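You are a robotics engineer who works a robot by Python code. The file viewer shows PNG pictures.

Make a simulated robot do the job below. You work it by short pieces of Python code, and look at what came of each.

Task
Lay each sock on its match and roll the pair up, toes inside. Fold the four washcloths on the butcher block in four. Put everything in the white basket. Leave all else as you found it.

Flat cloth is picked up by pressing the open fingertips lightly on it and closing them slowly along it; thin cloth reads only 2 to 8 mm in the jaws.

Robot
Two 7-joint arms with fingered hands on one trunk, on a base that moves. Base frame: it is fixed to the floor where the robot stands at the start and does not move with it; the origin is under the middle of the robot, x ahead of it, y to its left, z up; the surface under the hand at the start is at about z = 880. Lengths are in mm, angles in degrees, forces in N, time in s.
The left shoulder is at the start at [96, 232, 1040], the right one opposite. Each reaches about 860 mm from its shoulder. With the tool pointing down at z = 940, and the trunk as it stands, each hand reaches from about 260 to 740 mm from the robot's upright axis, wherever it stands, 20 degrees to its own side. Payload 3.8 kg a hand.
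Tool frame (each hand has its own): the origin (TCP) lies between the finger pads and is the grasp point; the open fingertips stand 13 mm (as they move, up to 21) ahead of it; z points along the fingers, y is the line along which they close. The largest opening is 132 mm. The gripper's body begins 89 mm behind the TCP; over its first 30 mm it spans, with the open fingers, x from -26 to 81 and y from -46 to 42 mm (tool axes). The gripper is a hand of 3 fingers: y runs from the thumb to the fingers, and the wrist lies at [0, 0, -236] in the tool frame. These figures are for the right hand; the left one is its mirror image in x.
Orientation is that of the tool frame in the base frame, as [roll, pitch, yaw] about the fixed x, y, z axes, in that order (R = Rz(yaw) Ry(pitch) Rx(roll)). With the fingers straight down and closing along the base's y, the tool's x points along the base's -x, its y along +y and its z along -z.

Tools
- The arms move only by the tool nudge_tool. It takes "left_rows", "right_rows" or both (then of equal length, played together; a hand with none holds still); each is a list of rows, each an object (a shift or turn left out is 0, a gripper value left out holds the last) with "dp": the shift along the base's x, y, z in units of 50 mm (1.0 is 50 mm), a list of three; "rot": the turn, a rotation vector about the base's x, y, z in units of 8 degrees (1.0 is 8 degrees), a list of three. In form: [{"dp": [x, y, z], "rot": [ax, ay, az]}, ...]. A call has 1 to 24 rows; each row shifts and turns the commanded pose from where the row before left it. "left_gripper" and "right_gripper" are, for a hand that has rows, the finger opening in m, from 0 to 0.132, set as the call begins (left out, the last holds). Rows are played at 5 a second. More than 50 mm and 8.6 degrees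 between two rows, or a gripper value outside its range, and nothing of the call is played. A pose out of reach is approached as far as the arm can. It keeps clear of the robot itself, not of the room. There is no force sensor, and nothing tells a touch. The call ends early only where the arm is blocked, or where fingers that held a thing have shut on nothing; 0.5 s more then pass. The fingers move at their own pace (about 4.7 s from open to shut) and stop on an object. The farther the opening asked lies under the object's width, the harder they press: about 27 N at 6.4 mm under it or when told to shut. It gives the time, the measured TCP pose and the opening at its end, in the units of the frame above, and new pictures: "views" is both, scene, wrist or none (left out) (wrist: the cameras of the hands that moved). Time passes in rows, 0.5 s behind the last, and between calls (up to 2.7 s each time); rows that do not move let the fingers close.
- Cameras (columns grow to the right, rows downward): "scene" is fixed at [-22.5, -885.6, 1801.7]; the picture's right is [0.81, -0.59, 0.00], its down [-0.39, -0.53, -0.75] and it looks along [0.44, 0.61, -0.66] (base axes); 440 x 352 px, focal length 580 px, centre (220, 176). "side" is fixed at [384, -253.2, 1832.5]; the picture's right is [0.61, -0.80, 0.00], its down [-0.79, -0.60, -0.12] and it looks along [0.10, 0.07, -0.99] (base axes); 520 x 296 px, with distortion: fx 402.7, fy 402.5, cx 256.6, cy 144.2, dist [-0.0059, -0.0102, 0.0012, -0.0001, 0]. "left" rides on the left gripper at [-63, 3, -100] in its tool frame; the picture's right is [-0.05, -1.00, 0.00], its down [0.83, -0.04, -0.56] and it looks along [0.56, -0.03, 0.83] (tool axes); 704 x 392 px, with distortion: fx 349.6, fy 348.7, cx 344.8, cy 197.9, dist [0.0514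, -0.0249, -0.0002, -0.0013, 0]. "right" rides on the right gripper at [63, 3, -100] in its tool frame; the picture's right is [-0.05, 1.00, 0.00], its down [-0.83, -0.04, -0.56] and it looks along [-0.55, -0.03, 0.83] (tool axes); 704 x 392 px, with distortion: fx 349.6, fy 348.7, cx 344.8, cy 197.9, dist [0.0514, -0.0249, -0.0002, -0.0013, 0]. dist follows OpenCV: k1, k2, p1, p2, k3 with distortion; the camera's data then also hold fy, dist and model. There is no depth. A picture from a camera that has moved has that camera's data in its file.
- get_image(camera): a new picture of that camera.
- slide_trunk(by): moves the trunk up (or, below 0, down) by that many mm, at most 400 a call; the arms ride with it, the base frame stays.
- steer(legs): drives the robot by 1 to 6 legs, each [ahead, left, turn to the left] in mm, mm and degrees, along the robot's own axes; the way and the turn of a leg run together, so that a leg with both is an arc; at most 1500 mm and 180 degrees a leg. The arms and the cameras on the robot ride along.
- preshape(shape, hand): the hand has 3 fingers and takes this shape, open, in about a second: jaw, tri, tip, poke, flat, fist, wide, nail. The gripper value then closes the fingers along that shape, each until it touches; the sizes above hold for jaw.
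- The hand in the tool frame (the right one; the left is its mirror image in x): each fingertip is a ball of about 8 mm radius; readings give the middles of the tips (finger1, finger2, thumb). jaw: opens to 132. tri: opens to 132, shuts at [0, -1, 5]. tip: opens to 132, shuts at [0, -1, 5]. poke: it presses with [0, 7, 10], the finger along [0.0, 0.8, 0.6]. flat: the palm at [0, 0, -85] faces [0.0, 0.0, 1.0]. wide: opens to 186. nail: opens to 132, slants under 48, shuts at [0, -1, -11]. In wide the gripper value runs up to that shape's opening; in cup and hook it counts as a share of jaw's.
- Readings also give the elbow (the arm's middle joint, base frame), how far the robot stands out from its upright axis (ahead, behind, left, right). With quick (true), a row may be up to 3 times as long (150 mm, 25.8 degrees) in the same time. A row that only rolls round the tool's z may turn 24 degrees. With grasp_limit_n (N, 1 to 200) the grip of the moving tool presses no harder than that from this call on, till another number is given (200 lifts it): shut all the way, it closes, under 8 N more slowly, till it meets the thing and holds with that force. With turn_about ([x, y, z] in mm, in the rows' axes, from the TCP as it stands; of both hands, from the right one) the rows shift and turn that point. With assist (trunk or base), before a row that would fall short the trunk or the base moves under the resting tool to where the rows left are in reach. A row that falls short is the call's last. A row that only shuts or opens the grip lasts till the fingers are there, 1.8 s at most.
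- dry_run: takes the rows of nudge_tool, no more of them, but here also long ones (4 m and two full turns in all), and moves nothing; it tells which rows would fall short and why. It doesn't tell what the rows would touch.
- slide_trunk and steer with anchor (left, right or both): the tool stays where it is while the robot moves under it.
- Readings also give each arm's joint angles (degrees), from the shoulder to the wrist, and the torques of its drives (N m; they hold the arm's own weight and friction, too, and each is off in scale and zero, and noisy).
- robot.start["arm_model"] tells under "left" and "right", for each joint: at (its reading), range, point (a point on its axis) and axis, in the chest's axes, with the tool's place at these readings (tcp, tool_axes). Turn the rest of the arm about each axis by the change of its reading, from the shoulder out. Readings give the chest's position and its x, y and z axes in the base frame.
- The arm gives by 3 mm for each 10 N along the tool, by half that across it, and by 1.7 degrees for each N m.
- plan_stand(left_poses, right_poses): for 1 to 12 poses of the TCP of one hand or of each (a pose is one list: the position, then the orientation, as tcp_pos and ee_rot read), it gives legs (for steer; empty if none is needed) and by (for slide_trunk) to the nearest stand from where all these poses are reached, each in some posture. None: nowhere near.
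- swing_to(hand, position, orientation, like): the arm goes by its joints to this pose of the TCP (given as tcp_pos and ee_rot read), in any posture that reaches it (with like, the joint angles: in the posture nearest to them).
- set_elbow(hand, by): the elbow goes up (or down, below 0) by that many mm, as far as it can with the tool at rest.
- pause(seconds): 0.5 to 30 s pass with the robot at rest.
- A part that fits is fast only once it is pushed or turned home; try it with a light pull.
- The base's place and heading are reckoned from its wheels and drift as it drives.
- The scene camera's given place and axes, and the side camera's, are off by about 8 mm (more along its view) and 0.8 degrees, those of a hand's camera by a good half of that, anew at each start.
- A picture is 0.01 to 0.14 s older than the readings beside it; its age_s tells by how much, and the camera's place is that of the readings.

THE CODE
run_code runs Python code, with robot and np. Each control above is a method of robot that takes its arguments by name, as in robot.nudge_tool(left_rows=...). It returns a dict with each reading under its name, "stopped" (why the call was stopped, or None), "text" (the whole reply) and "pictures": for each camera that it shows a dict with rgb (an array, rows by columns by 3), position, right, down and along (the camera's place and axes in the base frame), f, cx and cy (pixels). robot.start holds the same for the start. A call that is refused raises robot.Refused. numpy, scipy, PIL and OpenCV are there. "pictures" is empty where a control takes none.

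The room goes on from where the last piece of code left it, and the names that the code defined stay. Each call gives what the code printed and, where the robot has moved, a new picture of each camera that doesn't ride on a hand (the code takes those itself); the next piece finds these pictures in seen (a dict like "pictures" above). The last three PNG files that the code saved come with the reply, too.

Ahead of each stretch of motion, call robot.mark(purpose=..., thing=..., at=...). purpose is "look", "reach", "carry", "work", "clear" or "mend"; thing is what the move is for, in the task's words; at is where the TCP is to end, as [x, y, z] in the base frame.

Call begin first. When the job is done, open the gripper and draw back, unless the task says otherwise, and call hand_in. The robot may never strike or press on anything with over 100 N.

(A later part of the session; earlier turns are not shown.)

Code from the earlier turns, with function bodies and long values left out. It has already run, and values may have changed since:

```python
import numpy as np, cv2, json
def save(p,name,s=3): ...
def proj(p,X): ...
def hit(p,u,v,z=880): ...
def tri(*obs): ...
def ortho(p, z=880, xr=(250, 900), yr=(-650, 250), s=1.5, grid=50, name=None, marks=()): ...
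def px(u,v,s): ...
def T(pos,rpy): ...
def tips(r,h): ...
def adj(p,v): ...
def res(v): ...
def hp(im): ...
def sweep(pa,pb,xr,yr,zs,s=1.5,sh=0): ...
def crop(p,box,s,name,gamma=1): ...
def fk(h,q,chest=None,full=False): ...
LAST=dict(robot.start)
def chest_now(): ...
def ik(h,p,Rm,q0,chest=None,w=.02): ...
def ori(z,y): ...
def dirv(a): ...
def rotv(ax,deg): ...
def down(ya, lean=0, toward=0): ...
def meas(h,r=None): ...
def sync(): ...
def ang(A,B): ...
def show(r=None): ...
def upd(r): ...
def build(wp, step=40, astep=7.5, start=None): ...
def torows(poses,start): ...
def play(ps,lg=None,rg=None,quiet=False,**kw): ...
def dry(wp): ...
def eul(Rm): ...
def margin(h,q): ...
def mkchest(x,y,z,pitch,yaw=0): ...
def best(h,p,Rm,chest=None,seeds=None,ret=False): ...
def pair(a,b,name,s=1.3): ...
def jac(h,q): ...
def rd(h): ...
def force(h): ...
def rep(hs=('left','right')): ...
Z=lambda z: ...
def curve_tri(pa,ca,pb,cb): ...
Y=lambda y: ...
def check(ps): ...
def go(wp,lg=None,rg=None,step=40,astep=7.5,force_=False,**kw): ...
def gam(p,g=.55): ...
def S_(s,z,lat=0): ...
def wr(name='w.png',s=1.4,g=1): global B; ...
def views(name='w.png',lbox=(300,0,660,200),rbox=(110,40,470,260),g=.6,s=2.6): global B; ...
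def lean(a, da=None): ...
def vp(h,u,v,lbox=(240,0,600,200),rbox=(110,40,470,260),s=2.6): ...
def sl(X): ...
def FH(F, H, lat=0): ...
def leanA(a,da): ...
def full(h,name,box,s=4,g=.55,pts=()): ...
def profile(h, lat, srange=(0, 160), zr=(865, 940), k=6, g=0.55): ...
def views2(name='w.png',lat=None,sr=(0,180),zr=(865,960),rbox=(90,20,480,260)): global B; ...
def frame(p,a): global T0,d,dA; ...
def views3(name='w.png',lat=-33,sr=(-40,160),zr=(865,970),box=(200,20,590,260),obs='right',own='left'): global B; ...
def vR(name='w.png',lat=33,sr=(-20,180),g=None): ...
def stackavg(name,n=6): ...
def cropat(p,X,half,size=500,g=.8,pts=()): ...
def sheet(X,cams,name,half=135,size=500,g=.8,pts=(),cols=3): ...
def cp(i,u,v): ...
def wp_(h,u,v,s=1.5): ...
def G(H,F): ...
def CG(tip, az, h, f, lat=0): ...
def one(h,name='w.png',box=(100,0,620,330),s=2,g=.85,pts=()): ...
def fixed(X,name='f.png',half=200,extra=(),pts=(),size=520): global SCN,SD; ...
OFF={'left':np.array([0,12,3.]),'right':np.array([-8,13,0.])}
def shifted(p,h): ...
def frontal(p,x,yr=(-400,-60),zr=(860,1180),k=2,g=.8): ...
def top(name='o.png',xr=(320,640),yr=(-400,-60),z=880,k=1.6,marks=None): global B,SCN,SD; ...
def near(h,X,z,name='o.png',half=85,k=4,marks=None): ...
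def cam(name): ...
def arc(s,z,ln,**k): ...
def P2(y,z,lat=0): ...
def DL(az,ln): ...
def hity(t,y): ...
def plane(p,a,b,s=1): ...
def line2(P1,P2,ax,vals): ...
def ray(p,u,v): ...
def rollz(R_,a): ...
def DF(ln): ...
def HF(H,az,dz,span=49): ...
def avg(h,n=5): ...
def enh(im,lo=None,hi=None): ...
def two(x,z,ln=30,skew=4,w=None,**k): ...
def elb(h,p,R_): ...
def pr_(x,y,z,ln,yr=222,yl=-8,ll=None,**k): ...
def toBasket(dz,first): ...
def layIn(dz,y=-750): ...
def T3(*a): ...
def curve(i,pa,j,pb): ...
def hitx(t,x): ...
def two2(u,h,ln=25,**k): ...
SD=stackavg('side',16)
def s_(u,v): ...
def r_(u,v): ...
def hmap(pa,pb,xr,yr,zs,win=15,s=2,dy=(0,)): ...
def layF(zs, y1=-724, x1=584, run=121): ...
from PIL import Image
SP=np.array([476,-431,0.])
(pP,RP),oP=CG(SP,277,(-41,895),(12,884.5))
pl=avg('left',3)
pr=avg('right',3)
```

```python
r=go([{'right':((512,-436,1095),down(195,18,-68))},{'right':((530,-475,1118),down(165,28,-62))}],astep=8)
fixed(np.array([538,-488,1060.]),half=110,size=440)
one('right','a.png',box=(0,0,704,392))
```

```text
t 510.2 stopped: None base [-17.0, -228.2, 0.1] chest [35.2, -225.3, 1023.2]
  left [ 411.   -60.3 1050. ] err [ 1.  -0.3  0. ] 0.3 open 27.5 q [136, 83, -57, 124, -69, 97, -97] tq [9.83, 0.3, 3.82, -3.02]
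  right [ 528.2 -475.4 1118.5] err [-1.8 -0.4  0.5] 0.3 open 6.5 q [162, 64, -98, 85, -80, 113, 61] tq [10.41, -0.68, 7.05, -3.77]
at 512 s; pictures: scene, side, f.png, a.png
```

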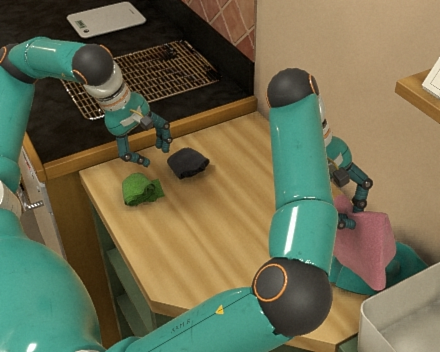

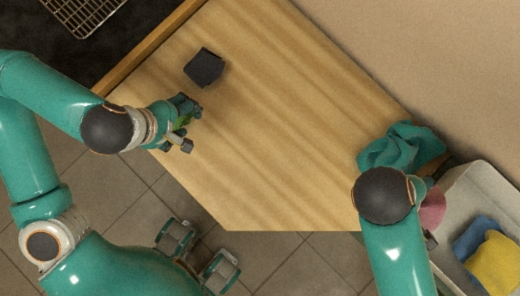

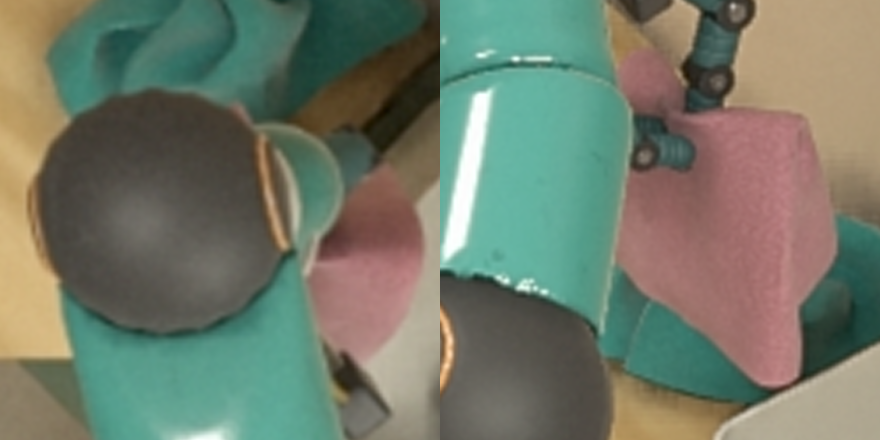

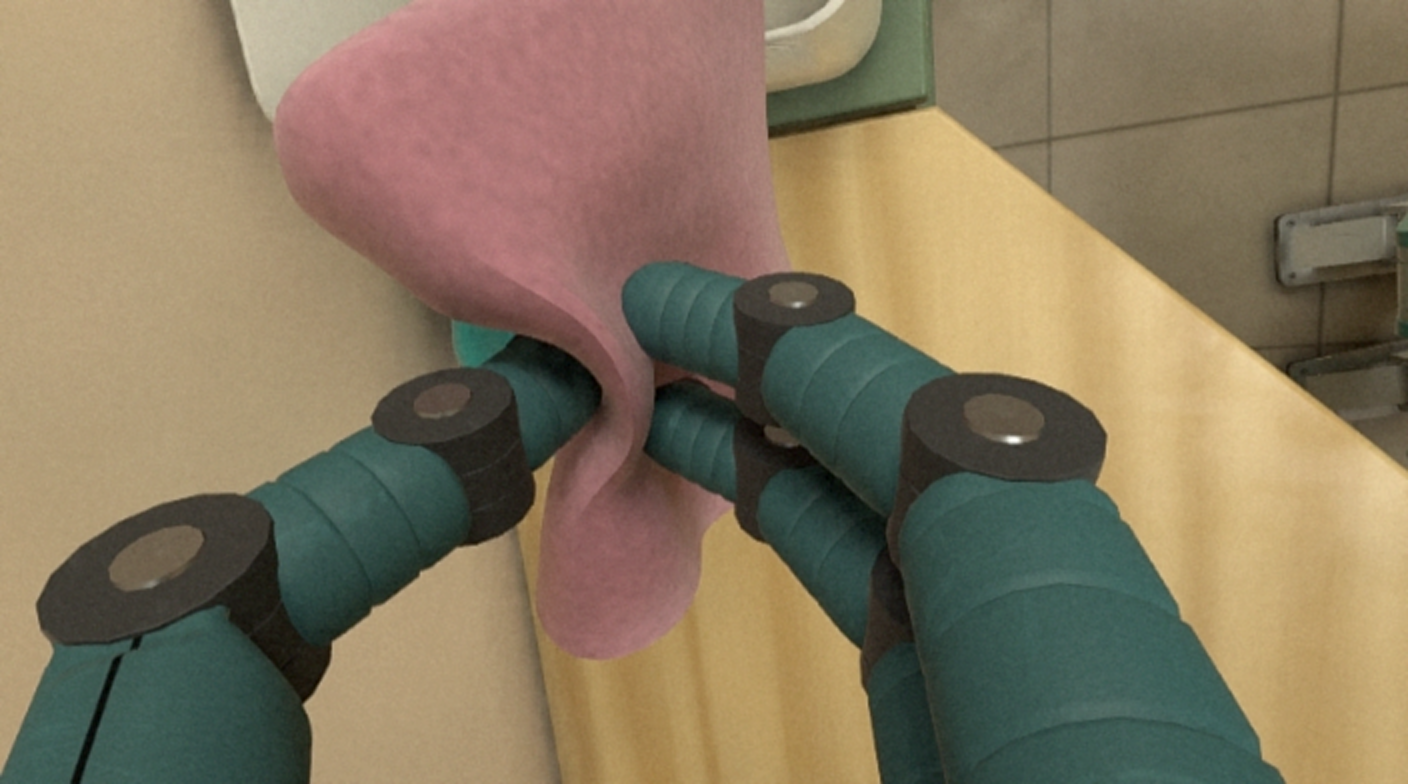

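```python
L_=layF(946,y1=-716,x1=580)
r=go([{'right':((552,-540,1130),down(138,41,-60))},{'right':((570,-620,1132),down(108,47,-65))},{'right':((578,-735,1122),down(89,49,-85))},{'right':((568,-826,1094),DF(49))},{'right':((565,-838,1078),DF(49)),'n':2}],astep=8)
one('right','a.png',box=(0,0,704,392))
fixed(np.array([575,-800,1000.]),half=130,size=440)
```

```text
t 519.1 stopped: None base [-17.0, -228.2, 0.1] chest [35.4, -225.2, 1022.8]
  left [ 411.   -60.4 1050. ] err [ 1.  -0.4  0. ] 0.3 open 27.5 q [136, 83, -57, 124, -69, 98, -97] tq [9.74, 0.46, 3.88, -3.09]
  right [ 563.2 -837.  1078.1] err [-1.8  1.   0.1] 0.3 open 6.1 q [150, 76, -116, 55, -112, 104, 92] tq [10.84, -1.71, 5.96, -2.77]
at 521 s; pictures: scene, side, a.png, f.png
```

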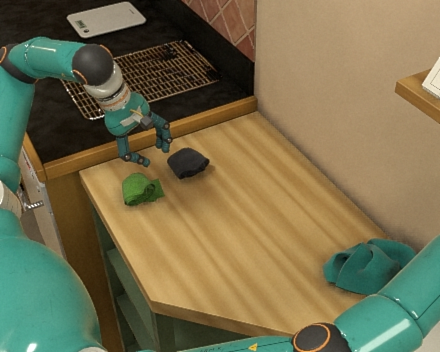

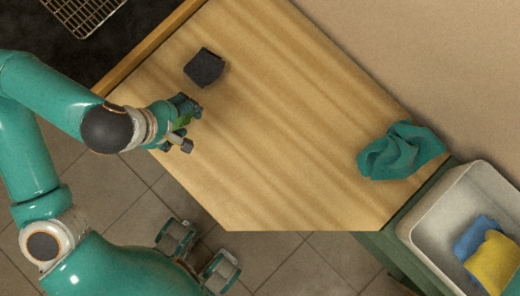

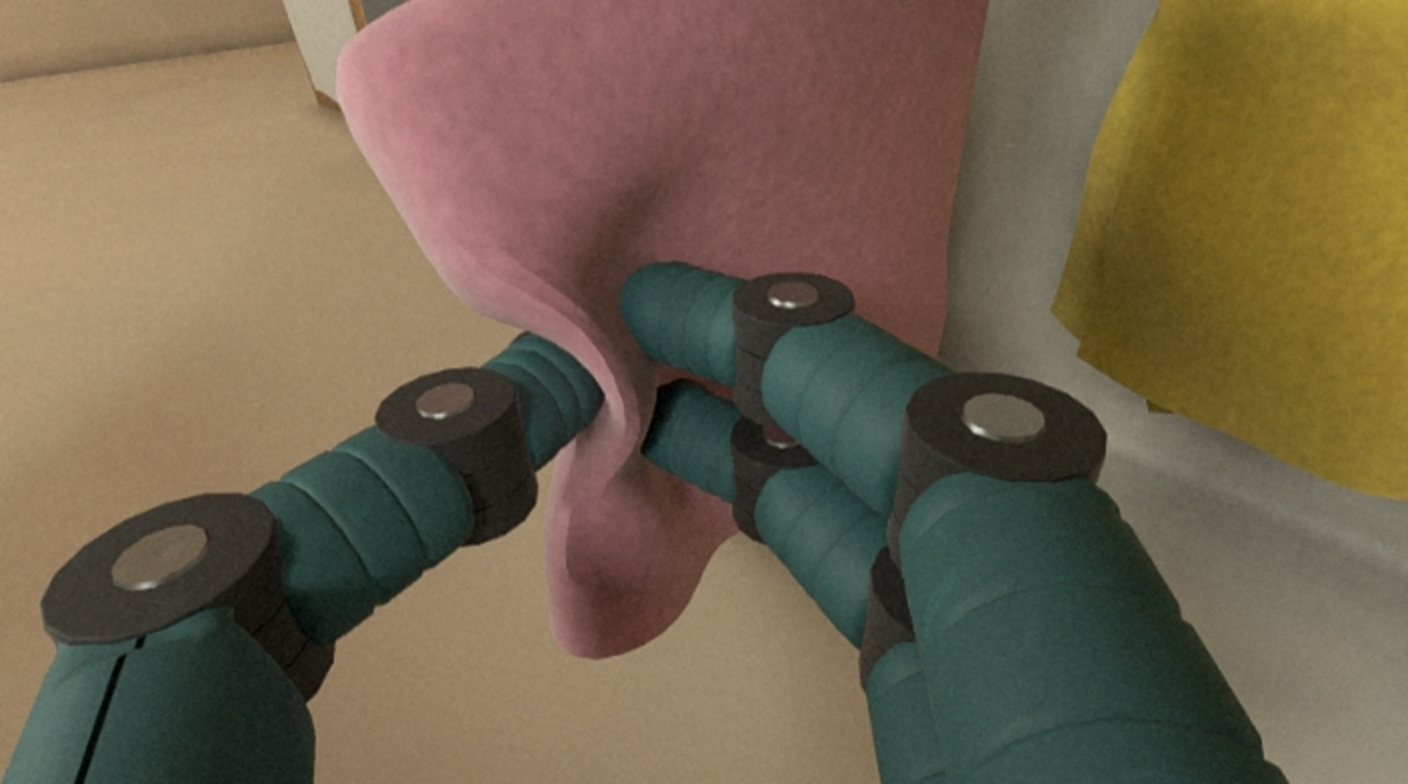

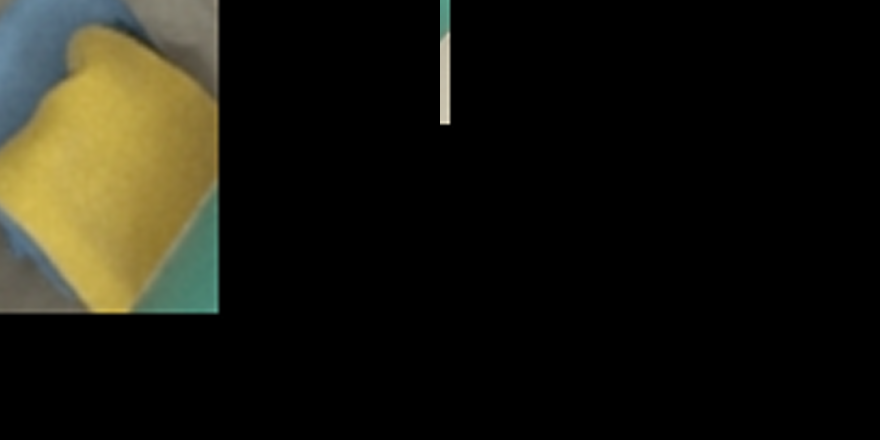

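```python
pr=avg('right',3)
tcp=np.array([563.2,-837,1078.1])
for uv in [(945,340),(948,250),(965,130),(988,5)]:
    print(uv,[np.round(hit(pr,uv[0]/2,uv[1]/2,z)) for z in (990,975,960)])
for uv in [(1055,310),(1085,350),(1095,150),(1160,5)]:
    print('Y',uv,[np.round(hit(pr,uv[0]/2,uv[1]/2,z)) for z in (935,925)])
print(pr['position'])
for w in L_: print(np.round(w['right'][0]))
```

```text
(945, 340) [array([ 591., -839.,  990.]), array([ 599., -848.,  975.]), array([ 607., -857.,  960.])]
(948, 250) [array([ 567., -840.,  990.]), array([ 573., -849.,  975.]), array([ 579., -858.,  960.])]
(965, 130) [array([ 540., -837.,  990.]), array([ 543., -846.,  975.]), array([ 546., -855.,  960.])]
(988, 5) [array([ 517., -834.,  990.]), array([ 517., -842.,  975.]), array([ 518., -851.,  960.])]
Y (1055, 310) [array([ 602., -837.,  935.]), array([ 607., -841.,  925.])]
Y (1085, 350) [array([ 613., -827.,  935.]), array([ 618., -831.,  925.])]
Y (1095, 150) [array([ 556., -832.,  935.]), array([ 558., -836.,  925.])]
Y (1160, 5) [array([ 523., -823.,  935.]), array([ 524., -826.,  925.])]
[ 508.99709479 -749.79081138 1138.60759157]
[ 565. -836. 1058.]
[ 570. -797. 1040.]
[ 574. -763. 1012.]
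[ 578. -735.  984.]
[ 580. -716.  966.]
at 521 s; pictures: none, as the robot has not moved
```

```python
r=go([{'right':((568,-810,1066),DF(49)),'n':2},{'right':((568,-806,1047),DF(49)),'n':2},{'right':((572,-776,1036),DF(49)),'n':2},{'right':((576,-748,1014),DF(48)),'n':2},{'right':((579,-724,988),DF(47)),'n':2},{'right':((580,-711,968),DF(46)),'n':2}])
one('right','a.png',box=(0,0,704,392))
fixed(np.array([585,-750,960.]),half=130,size=440)
```

```text
t 523.4 stopped: None base [-17.0, -228.2, 0.1] chest [35.5, -225.0, 1022.6]
  left [ 411.   -60.3 1050. ] err [ 1.  -0.3  0. ] 0.3 open 27.5 q [136, 83, -57, 124, -69, 98, -97] tq [9.77, 0.66, 3.91, -2.92]
  right [ 578.5 -710.4  968. ] err [-1.5  0.6  0. ] 0.3 open 6.1 q [142, 71, -113, 73, -103, 107, 118] tq [11.86, 0.04, 7.1, -3.93]
at 524 s; pictures: scene, side, a.png, f.png
```

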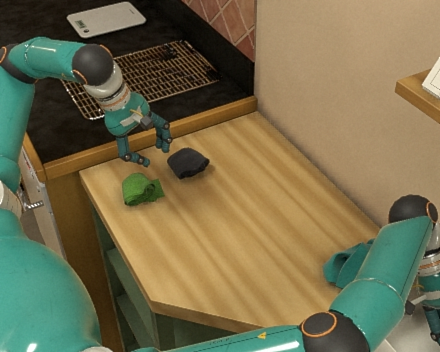

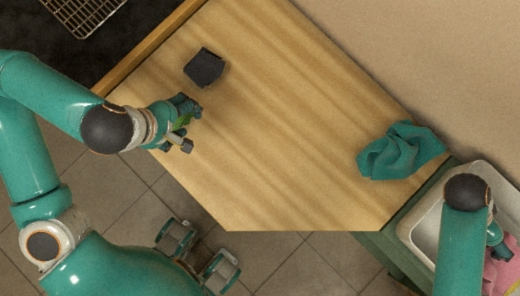

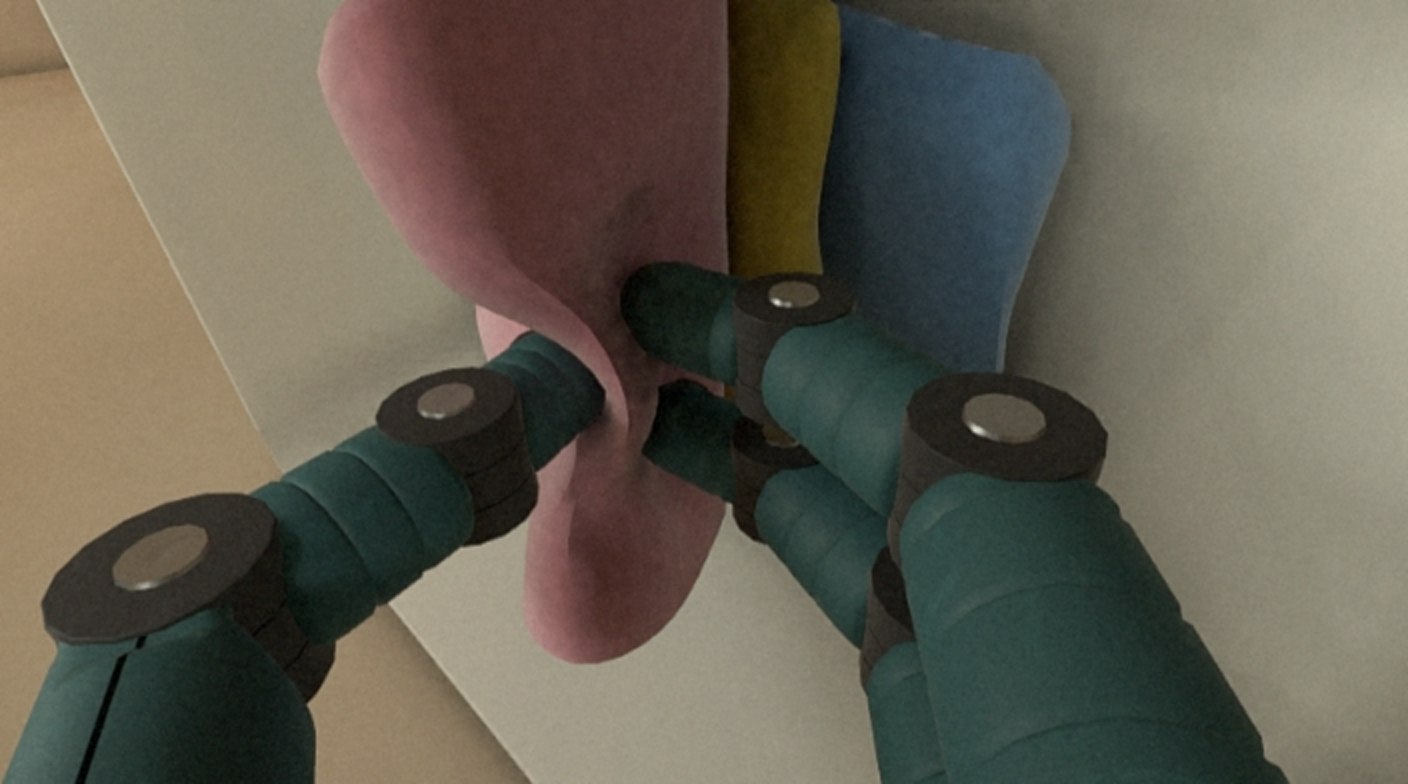

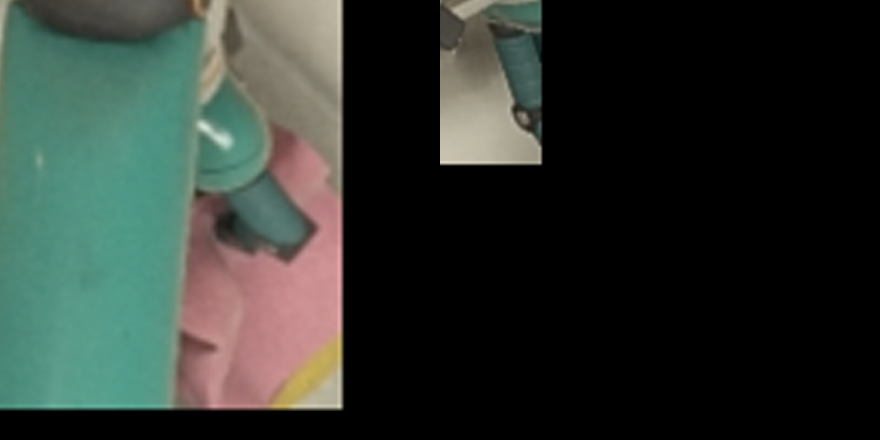

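```python
s_=SD['rgb']
Image.fromarray(gam(SD,0.8)['rgb'][196:296,420:520]).resize((900,900),Image.BICUBIC).save('a.png')
pr=avg('right',3)
for uv in [(320,60),(440,280),(580,660),(727,100),(835,20)]:
    print(uv,[np.round(hit(pr,uv[0]/2,uv[1]/2,z)) for z in (1020,1000,980,950)])
print(pr['position'])
```

```text
(320, 60) [array([ 524., -665., 1020.]), array([ 524., -726., 1000.]), array([ 524., -788.,  980.]), array([ 524., -880.,  950.])]
(440, 280) [array([ 534., -659., 1020.]), array([ 550., -712., 1000.]), array([ 565., -765.,  980.]), array([ 588., -844.,  950.])]
(580, 660) [array([ 559., -657., 1020.]), array([ 613., -705., 1000.]), array([ 668., -753.,  980.]), array([ 750., -825.,  950.])]
(727, 100) [array([ 526., -639., 1020.]), array([ 529., -659., 1000.]), array([ 532., -678.,  980.]), array([ 537., -708.,  950.])]
(835, 20) [array([ 525., -636., 1020.]), array([ 526., -651., 1000.]), array([ 527., -665.,  980.]), array([ 528., -688.,  950.])]
[ 524.30710159 -626.36224923 1032.52502156]
at 524 s; pictures: a.png
```

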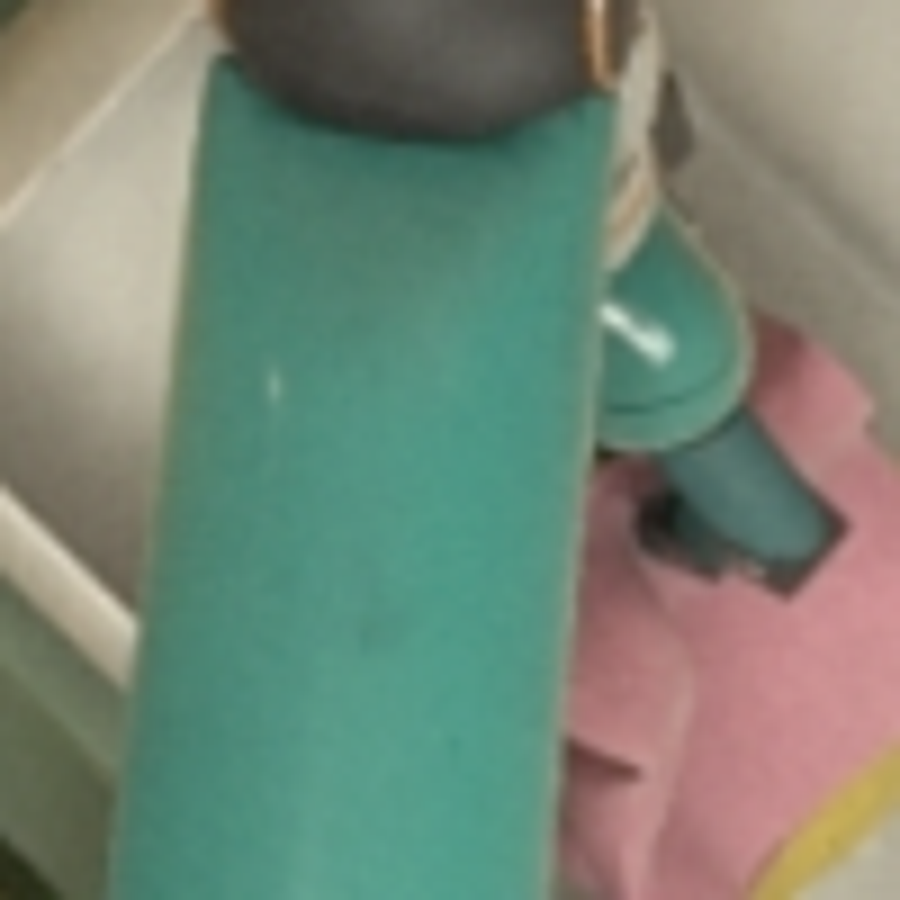

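```python
robot.mark(purpose='clear',thing='pink washcloth',at=[556,-680,1062])
r=go([{'right':((580,-709,967),DF(49)),'n':3},{'right':((580,-709,974),None),'n':4},{'right':((582,-684,988),DF(40)),'n':2},{'right':((574,-676,1030),DF(32))},{'right':((556,-680,1062),DF(26))}],rg=34,grasp_limit_n=200)
pA=avg('right',4)
Image.fromarray(gam(pA,0.7)['rgb']).resize((1408,784),Image.LANCZOS).save('a.png')
ortho(gam(pA,0.7),z=972,xr=(480,720),yr=(-900,-620),s=3,grid=20,name='b.png')
```

```text
t 526.6 stopped: None base [-17.1, -228.2, 0.1] chest [35.4, -225.1, 1022.4]
  left [ 410.9  -60.3 1050. ] err [ 0.9 -0.3  0. ] 0.3 open 27.5 q [136, 83, -57, 124, -69, 98, -97] tq [9.61, 0.46, 3.97, -2.91]
  right [ 553.4 -679.3 1063. ] err [-2.6  0.7  1. ] 0.3 open 34.0 q [152, 75, -105, 65, -90, 114, 109] tq [10.88, -1.57, 7.03, -2.88]
at 527 s; pictures: scene, side, a.png, b.png
```

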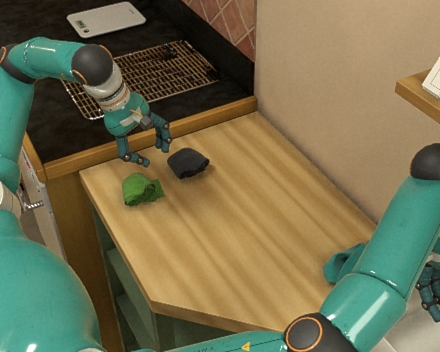

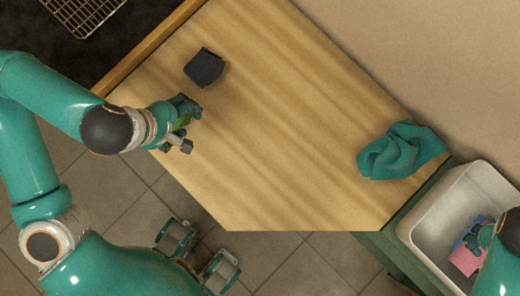

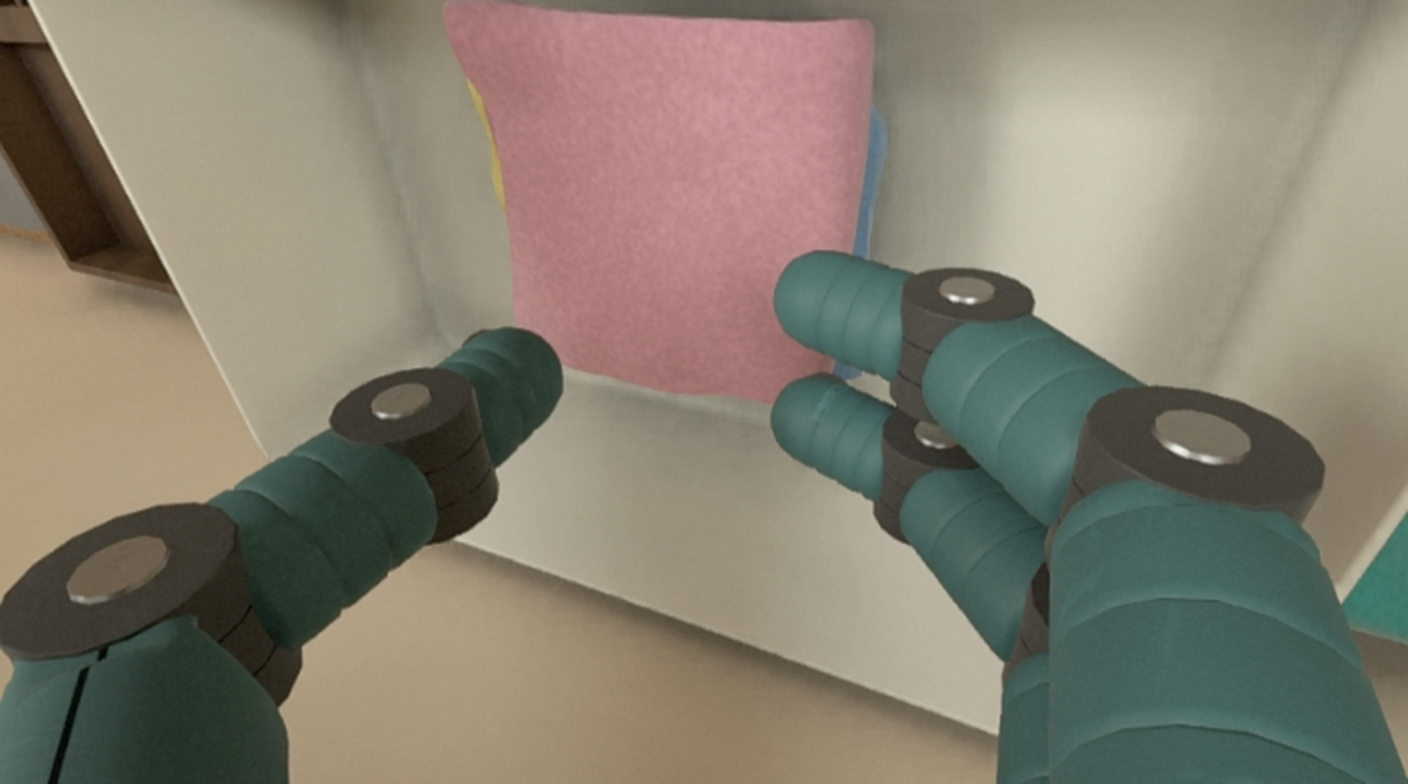

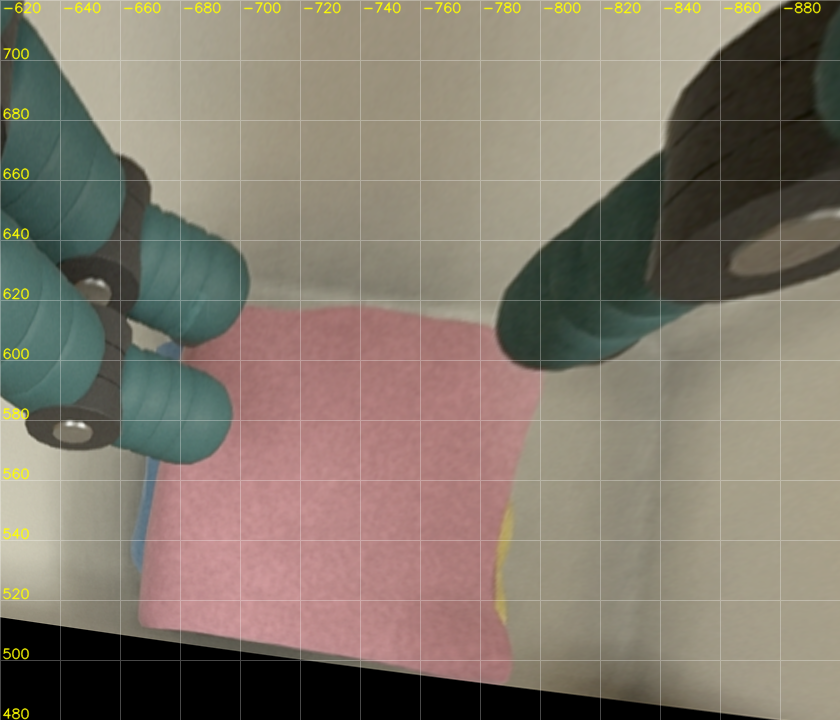

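```python
robot.mark(purpose='reach',thing='teal washcloth',at=[590,-490,1050])
r=go([{'right':((556,-645,1080),DF(26))}],quiet=True)
pA2=avg('right',3)
r=go([{'right':((580,-575,1075),down(100,18,-80))},{'right':((598,-515,1055),down(116,12,-50))}],astep=8)
pT1=avg('right',4)
Image.fromarray(gam(pT1,0.7)['rgb']).resize((1408,784),Image.LANCZOS).save('a.png')
H,C=hmap(pA,pA2,(490,660),(-860,-660),np.arange(880,1000,1.5),dy=(-1,0,1))
ys=np.arange(-664,-860,-12)
print('     ',' '.join('%4d'%y for y in ys))
for x in range(650,495,-12):
    print(x,' ',' '.join(('%4d'%H[int((660-x)*2),int((-660-y)*2)] if C[int((660-x)*2),int((-660-y)*2)]>0.45 else '   .') for y in ys))
```

```text
t 529.0 stopped: None base [-17.0, -228.2, 0.1] chest [35.4, -225.3, 1022.7]
  left [ 410.9  -60.3 1050.1] err [ 0.9 -0.3  0.1] 0.3 open 27.5 q [137, 83, -57, 124, -69, 98, -97] tq [9.59, 0.7, 3.91, -2.87]
  right [ 596.3 -513.9 1056. ] err [-1.7  1.1  1. ] 0.3 open 34.0 q [151, 66, -97, 68, -76, 103, 95] tq [11.66, 0.04, 7.45, -3.14]
[(np.float32(0.494), -1), (np.float32(0.514), 0), (np.float32(0.525), 1)]
      -664 -676 -688 -700 -712 -724 -736 -748 -760 -772 -784 -796 -808 -820 -832 -844 -856
650      .    .  896    .    .    .    .  940  937  929  923    .    .    .    .    .    .
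638    913  968    .    .    .    .    .  950    .    .    .    .    .    .    .    .    .
626      .  974    .    .    .    .  959    .    .  956    .    .    .    .    .  991    .
614    947  940  931    .  959  962  965  967  968  928  923    .    .    .    .  997  958
602      .  890    .    .  962  965  970  970  974  970    .    .    .    .    .  980  973
590    926  905    .    .  964  967  970  971  973  976  971    .    .    .  991    .  962
578    991  913    .    .  964  967  970  971  974  973  974  971    .    .    .    .  956
566      .  913  947  958  965  967  968  968  971  973  973  970    .    .    .    .  959
554    971  895  953  958  964  967  968  968  970  970  971  967    .    .    .    .  958
542    913    .  953  959  964  967  965  968  970  971  970  964    .    .    .  959  952
530    904  931  953  959  962  964  965  967  968  971  968  964    .    .    .    .    .
518      .  929  953  956  959  962  967  968  968  973  968    .    .    .    .    .  953
506      .    .    .    .  997  973  967  971  970  974  979    .  904  992  985    .  961
at 529 s; pictures: scene, side, a.png
```

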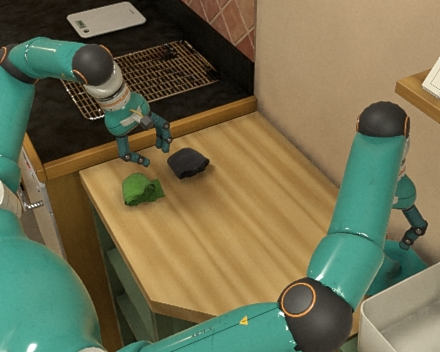

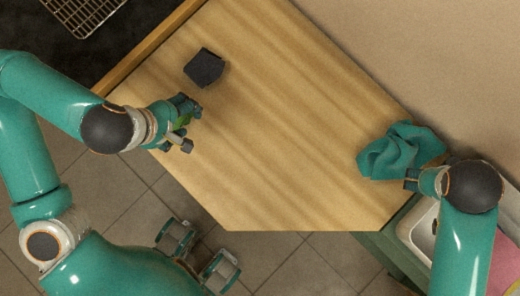

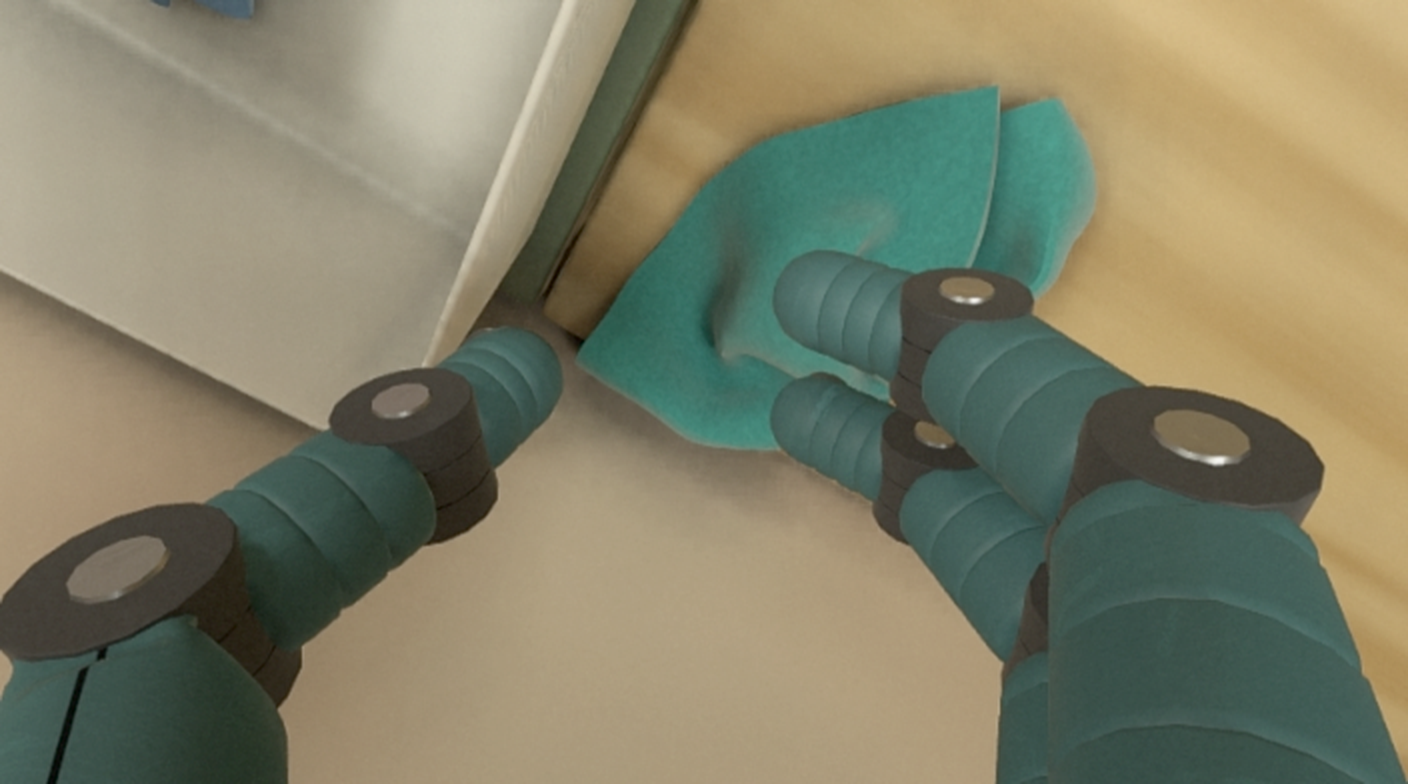

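```python
SD=stackavg('side',6)
pw=shifted(pT1,'right')
sheet(np.array([590,-455,890.]),[SD,pw],'a.png',70,700,cols=2)
```

```text
at 529 s; pictures: a.png
```

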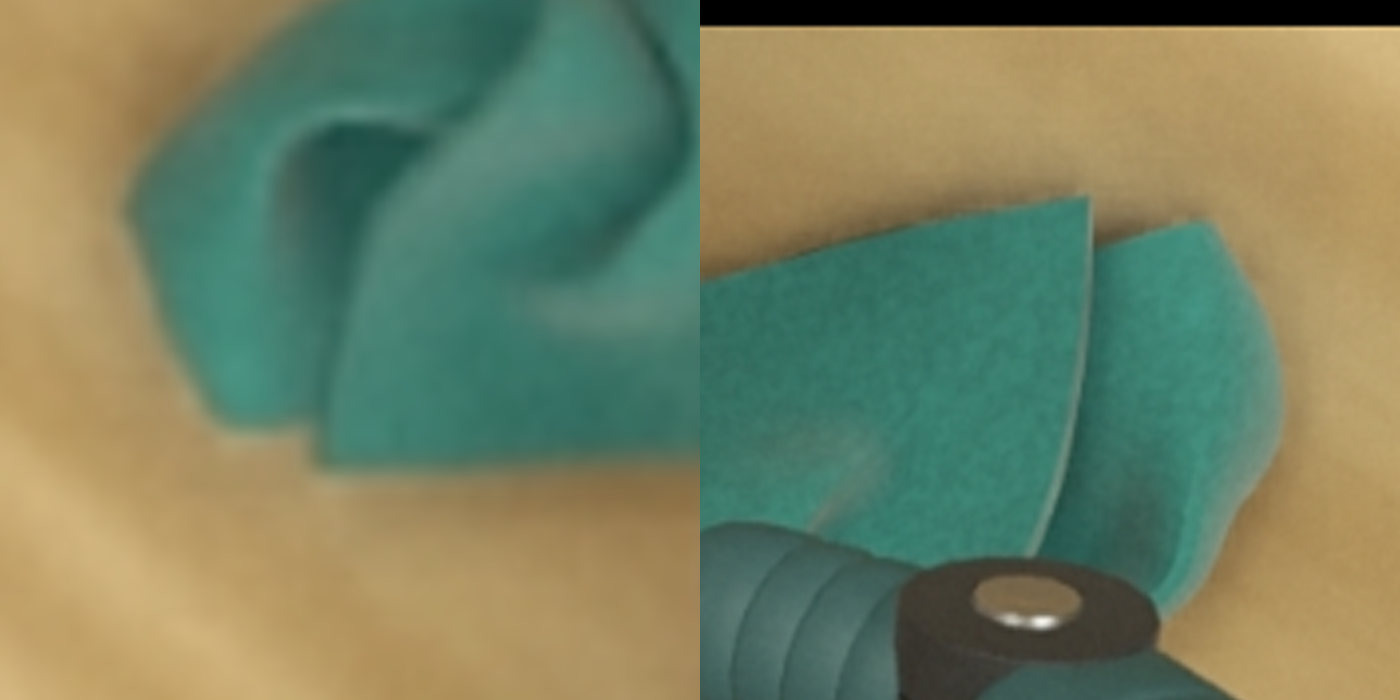

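```python
print('A',T3((0,322,472),(1,1091,196)))
print('lower',T3((0,218,434),(1,1212,218)))
print('left edge');curve(1,[(1091,260),(1087,330),(1075,420),(1058,490),(1035,550)],0,[(322,472),(326,400),(340,320),(358,255),(382,200),(440,135),(500,85)])
print('right edge');curve(1,[(1020,205),(940,218),(860,238),(780,260),(705,278)],0,[(322,472),(430,470),(550,462),(700,455),(800,450)])
```

```text
A (array([ 567., -464.,  890.]), array([0.5, 0.5]))
lower (array([ 562., -445.,  887.]), array([0., 0.]))
left edge
(1091, 260) [ 574. -459.  893.] 0.1 [325. 426.]
(1087, 330) [ 583. -453.  895.] 0.1 [331. 371.]
(1075, 420) [ 596. -447.  899.] 0.1 [347. 295.]
(1058, 490) [ 607. -443.  902.] 0.0 [366. 236.]
(1035, 550) [ 617. -441.  906.] 0.1 [393. 188.]
right edge
(1020, 205) [ 574. -472.  882.] 0.0 [359. 471.]
(940, 218) [ 582. -482.  878.] 0.0 [420. 470.]
(860, 238) [ 591. -492.  877.] 0.1 [488. 466.]
(780, 260) [ 600. -503.  877.] 0.0 [561. 462.]
(705, 278) [ 609. -514.  875.] 0.1 [630. 458.]
at 529 s; pictures: none, as the robot has not moved
```

```python
robot.mark(purpose='reach',thing='teal washcloth',at=[580,-455,892])
r=go([{'right':((555,-498,1022),down(124,20,-15)),'left':((455,-170,1040),down(-3,22,-30))},{'right':((515,-488,995),down(132,27,10)),'left':((500,-280,1020),down(-10,22,-42))}],lg=34,astep=8,grasp_limit_n=200)
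pT2=avg('right',4);pL=avg('left',3)
SCN=stackavg('scene',4)
sheet(np.array([585,-455,890.]),[shifted(pT2,'right'),pw,SD],'a.png',65,600,cols=3)
Image.fromarray(gam(pT2,0.7)['rgb']).resize((1408,784),Image.LANCZOS).save('b.png')
```

```text
t 530.9 stopped: None base [-17.0, -228.2, 0.1] chest [35.1, -225.3, 1023.6]
  left [ 501.  -280.5 1019.3] err [ 1.  -0.5 -0.7] 0.2 open 32.0 q [137, 44, -66, 94, -83, 89, -108] tq [14.5, 3.97, 5.6, -1.48]
  right [ 513.9 -487.   995.9] err [-1.1  1.   0.9] 0.1 open 34.0 q [149, 95, -94, 118, -82, 77, 103] tq [7.09, -1.83, 8.41, -3.94]
at 531 s; pictures: scene, side, a.png, b.png
```

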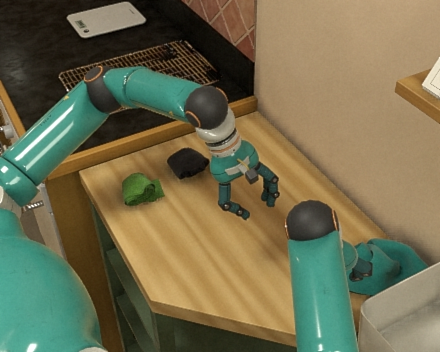

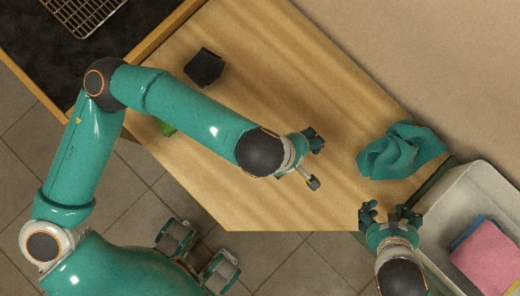

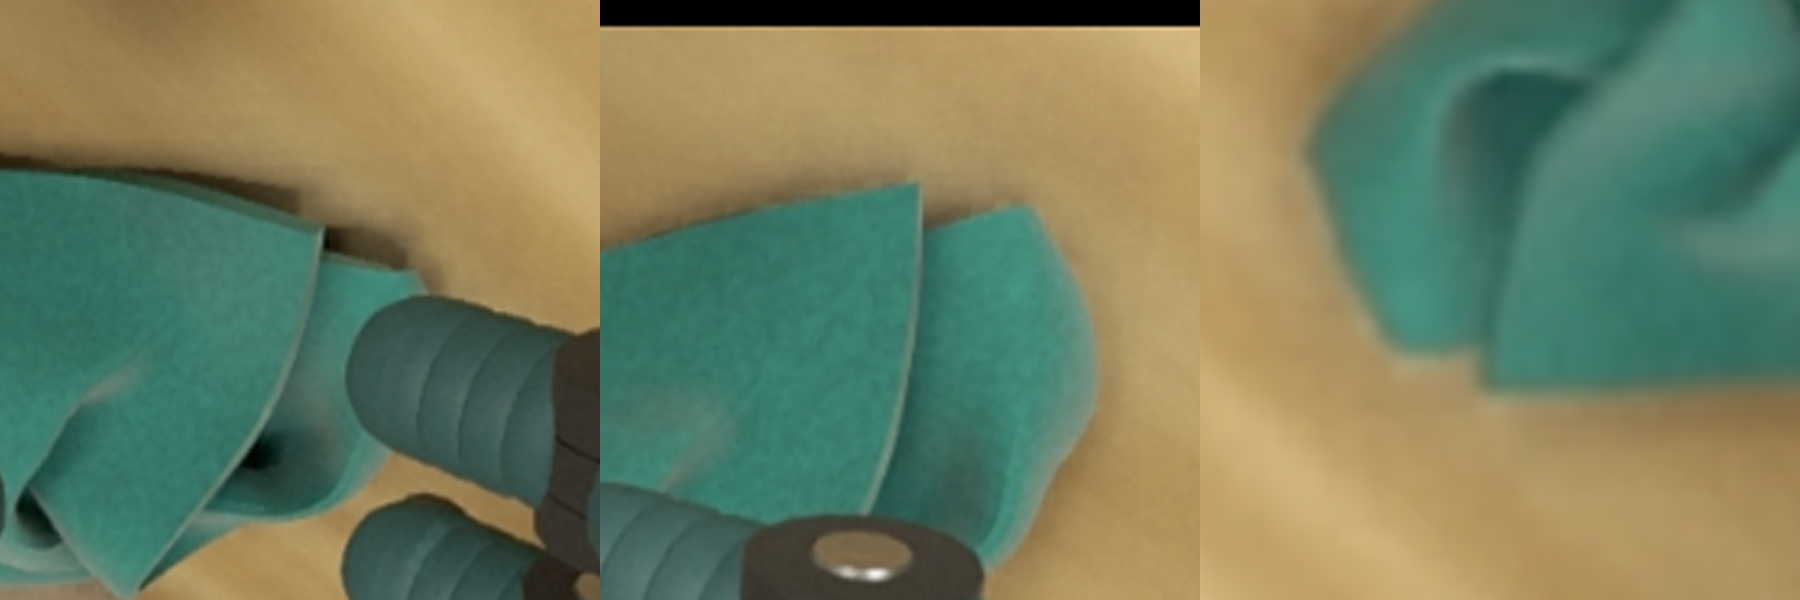

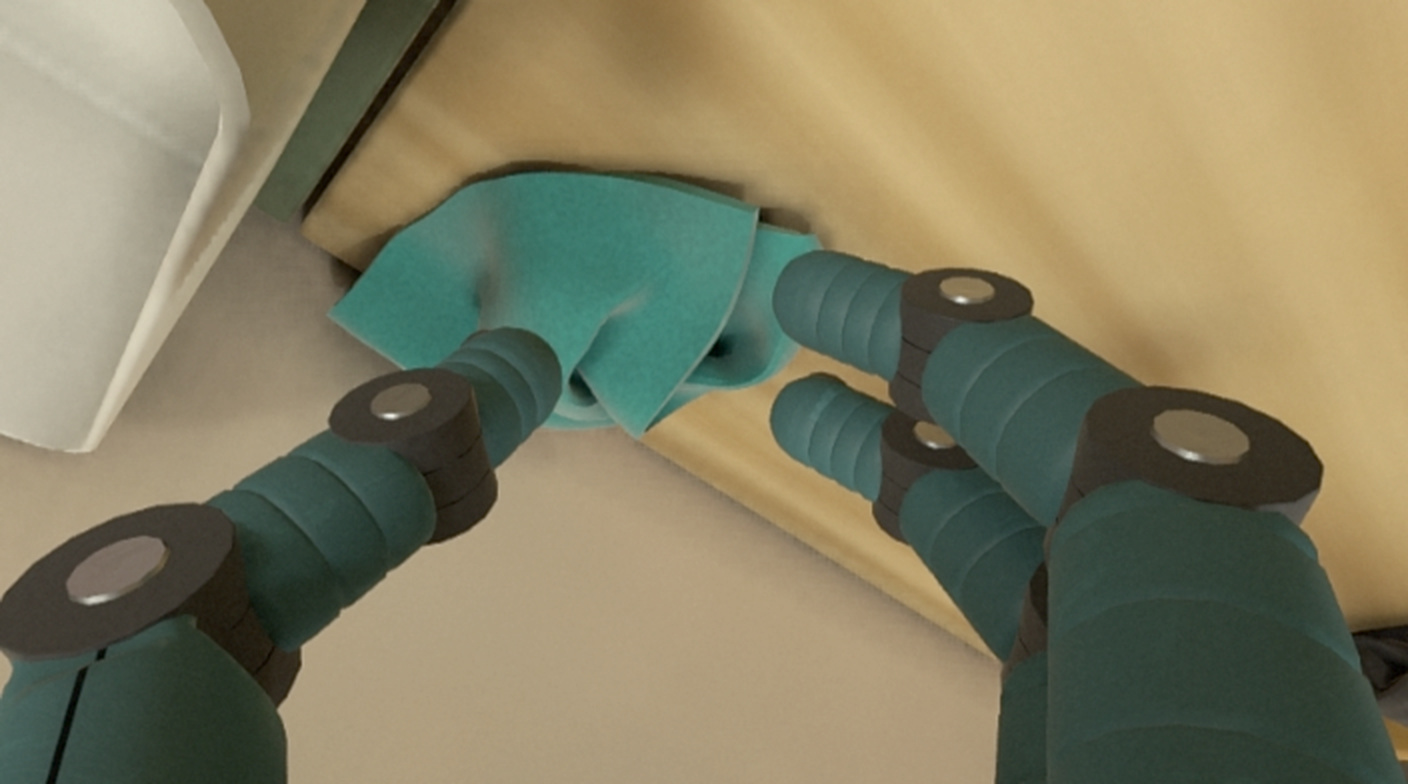

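```python
print('A',T3((0,325,228),(1,919,182)))
print('lower',T3((0,415,270),(1,1030,206)))
print('left edge');curve(0,[(318,270),(305,330),(285,390),(255,440),(215,495)],1,[(919,182),(919,240),(916,300),(908,370),(893,440),(872,510),(850,560)])
print('right edge');curve(0,[(280,215),(220,198),(150,183),(80,173),(10,170)],1,[(919,182),(840,192),(760,208),(680,228),(600,252),(540,272)])
print('lower edge');curve(0,[(330,255),(370,263)],1,[(900,238),(925,230),(975,217),(1030,206)])
print('shadow tip',hit(*cp(0,298,188),876),' floor fold',hit(*cp(0,403,243),876))
H,C=hmap(shifted(pT2,'right'),pw,(555,660),(-520,-420),np.arange(872,940,1.0),win=11,dy=(0,))
ys=np.arange(-430,-520,-6)
print('     ',' '.join('%4d'%y for y in ys))
for x in range(648,557,-6):
    print(x,' ',' '.join(('%4d'%H[int((660-x)*2),int((-420-y)*2)] if C[int((660-x)*2),int((-420-y)*2)]>0.45 else '   .') for y in ys))
```

```text
A (array([ 567., -464.,  889.]), array([0.2, 0.2]))
lower (array([ 562., -444.,  888.]), array([0.5, 0.5]))
left edge
(318, 270) [ 576. -458.  890.] 0.0 [919. 247.]
(305, 330) [ 589. -449.  892.] 0.0 [912. 337.]
(285, 390) [ 618. -434.  882.] 0.0 [881. 479.]
(255, 440) [ 614. -441.  905.] 0.0 [877. 493.]
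(215, 495) [ 586. -462.  944.] 0.0 [901. 403.]
right edge
(280, 215) [ 572. -472.  888.] 0.0 [865. 189.]
(220, 198) [ 579. -482.  886.] 0.1 [791. 202.]
(150, 183) [ 589. -493.  884.] 0.0 [707. 221.]
(80, 173) [ 600. -505.  882.] 0.0 [627. 244.]
(10, 170) [ 610. -516.  883.] 0.0 [551. 268.]
lower edge
(330, 255) [ 573. -458.  887.] 0.0 [928. 229.]
(370, 263) [ 567. -452.  889.] 0.0 [979. 216.]
shadow tip [ 573.66076865 -468.48871526  876.        ]  floor fold [ 568.22849109 -443.85366405  876.        ]
[(np.float32(0.524), 0)]
      -430 -436 -442 -448 -454 -460 -466 -472 -478 -484 -490 -496 -502 -508 -514
648      .  931    .    .    .  916  889  879  939    .    .    .    .    .    .
642    909  933  935    .    .  904  930    .  939    .    .    .    .    .    .
636    911  933  935  936  939    .  933    .    .    .    .    .  914    .    .
630      .  930  933    .    .    .    .    .    .    .  885  912    .    .  901
624    881  915    .    .    .    .    .    .  911    .  902    .    .    .  897
618    889  891  894    .    .  898  897  906    .    .  893  893    .  896  892
612    891  894  903  904  900  898  891  891  892  892  893  891    .  888    .
606    892  894  902  904  899    .  891  890  889  888  887  886  886    .  883
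600    915  896  900  901  923  895  892  890  889  887  887  886    .  882  883
594      .  888  899  900  927  895  892  890  889  887  886  881  883  883  880
588    932    .  895  900  898  896  893  890  889    .  879  880  881  883  879
582    933    .    .  895  896  896  893  891    .  882  881  882  880    .    .
576    913    .    .  894  894  895    .  881  883  883  883  878    .    .    .
570    909  911    .  902  879    .    .  881  882  883  885    .    .    .  887
564      .    .    .  924  879  880  878  878  884  878  879  877  892  914  914
558    934  879  878  887  880  881  881  881  878  878    .  880  909  927  929
at 531 s; pictures: none, as the robot has not moved
```

```python
def TH(pt,az,ln,op,h='left'):
    # pose that puts the thumb ball at world point pt
    R=DL(az,ln);t=np.array(pt,float)+np.array(OFF[h])+(Z(1) if h=='left' else 0)
    return (t+(op/2+9)*R[:,1]-4*R[:,2],R)
for pt in [(596,-424,930),(606,-433,894),(611,-455,899),(592,-463,900)]:
    p,R=TH(pt,-45,35,32);print(p.round(),best('left',p,R),elb('left',p,R))
```

```text
left [ 609. -425.  952.] q [ 134.   23.  -75.   64.  -96.   66. -151.] minmargin 21.0 err 0.0 elbow [ 391.  -59. 1105.]
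left [ 609. -425.  952.] q [ 134.   23.  -75.   64.  -96.   66. -151.] minmargin 21.0 err 0.0 elbow [ 391.  -59. 1105.]
[ 609. -425.  952.] [ 133.79228257   22.60080685  -74.71682772   63.75491388  -95.52674437
   65.54101366 -151.09581533] [ 133.79236911   22.60083202  -74.71699401   63.75491567  -95.5265986
   65.54091199 -151.0958042 ]
left [ 619. -434.  916.] q [ 132.   20.  -78.   61.  -95.   61. -152.] minmargin 20.0 err 0.0 elbow [ 392.  -70. 1090.]
left [ 619. -434.  916.] q [ 132.   20.  -78.   61.  -95.   61. -152.] minmargin 20.0 err 0.0 elbow [ 392.  -70. 1090.]
[ 619. -434.  916.] [ 132.06649533   20.1260765   -78.21898988   60.6491321   -95.48436135
   61.19618856 -151.86395659] [ 132.06651282   20.12608038  -78.21902425   60.64913237  -95.48433044
   61.19616825 -151.86395434]
left [ 624. -456.  921.] q [ 133.   15.  -78.   52.  -94.   62. -156.] minmargin 16.0 err 0.0 elbow [ 383. -100. 1089.]
left [ 624. -456.  921.] q [ 133.   15.  -78.   52.  -94.   62. -156.] minmargin 16.0 err 0.0 elbow [ 383. -100. 1089.]
[ 624. -456.  921.] [ 133.30365939   14.78594865  -77.55974361   51.98007077  -94.01584453
   61.53276285 -155.54034171] [ 133.30269326   14.78572103  -77.55757218   51.98005408  -94.01794381
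   61.53389188 -155.54043449]
left [ 605. -464.  922.] q [ 134.   15.  -77.   57.  -96.   62. -151.] minmargin 21.0 err 0.0 elbow [ 383.  -98. 1092.]
left [ 605. -464.  922.] q [ 134.   15.  -77.   57.  -96.   62. -151.] minmargin 21.0 err 0.0 elbow [ 383.  -98. 1092.]
[ 605. -464.  922.] [ 133.65139997   15.25276202  -77.44861382   56.50453674  -95.90635781
   62.22718586 -150.89313861] [ 133.65139334   15.25276045  -77.44860021   56.50453663  -95.9063707
   62.22719359 -150.89313952]
at 531 s; pictures: none, as the robot has not moved
```

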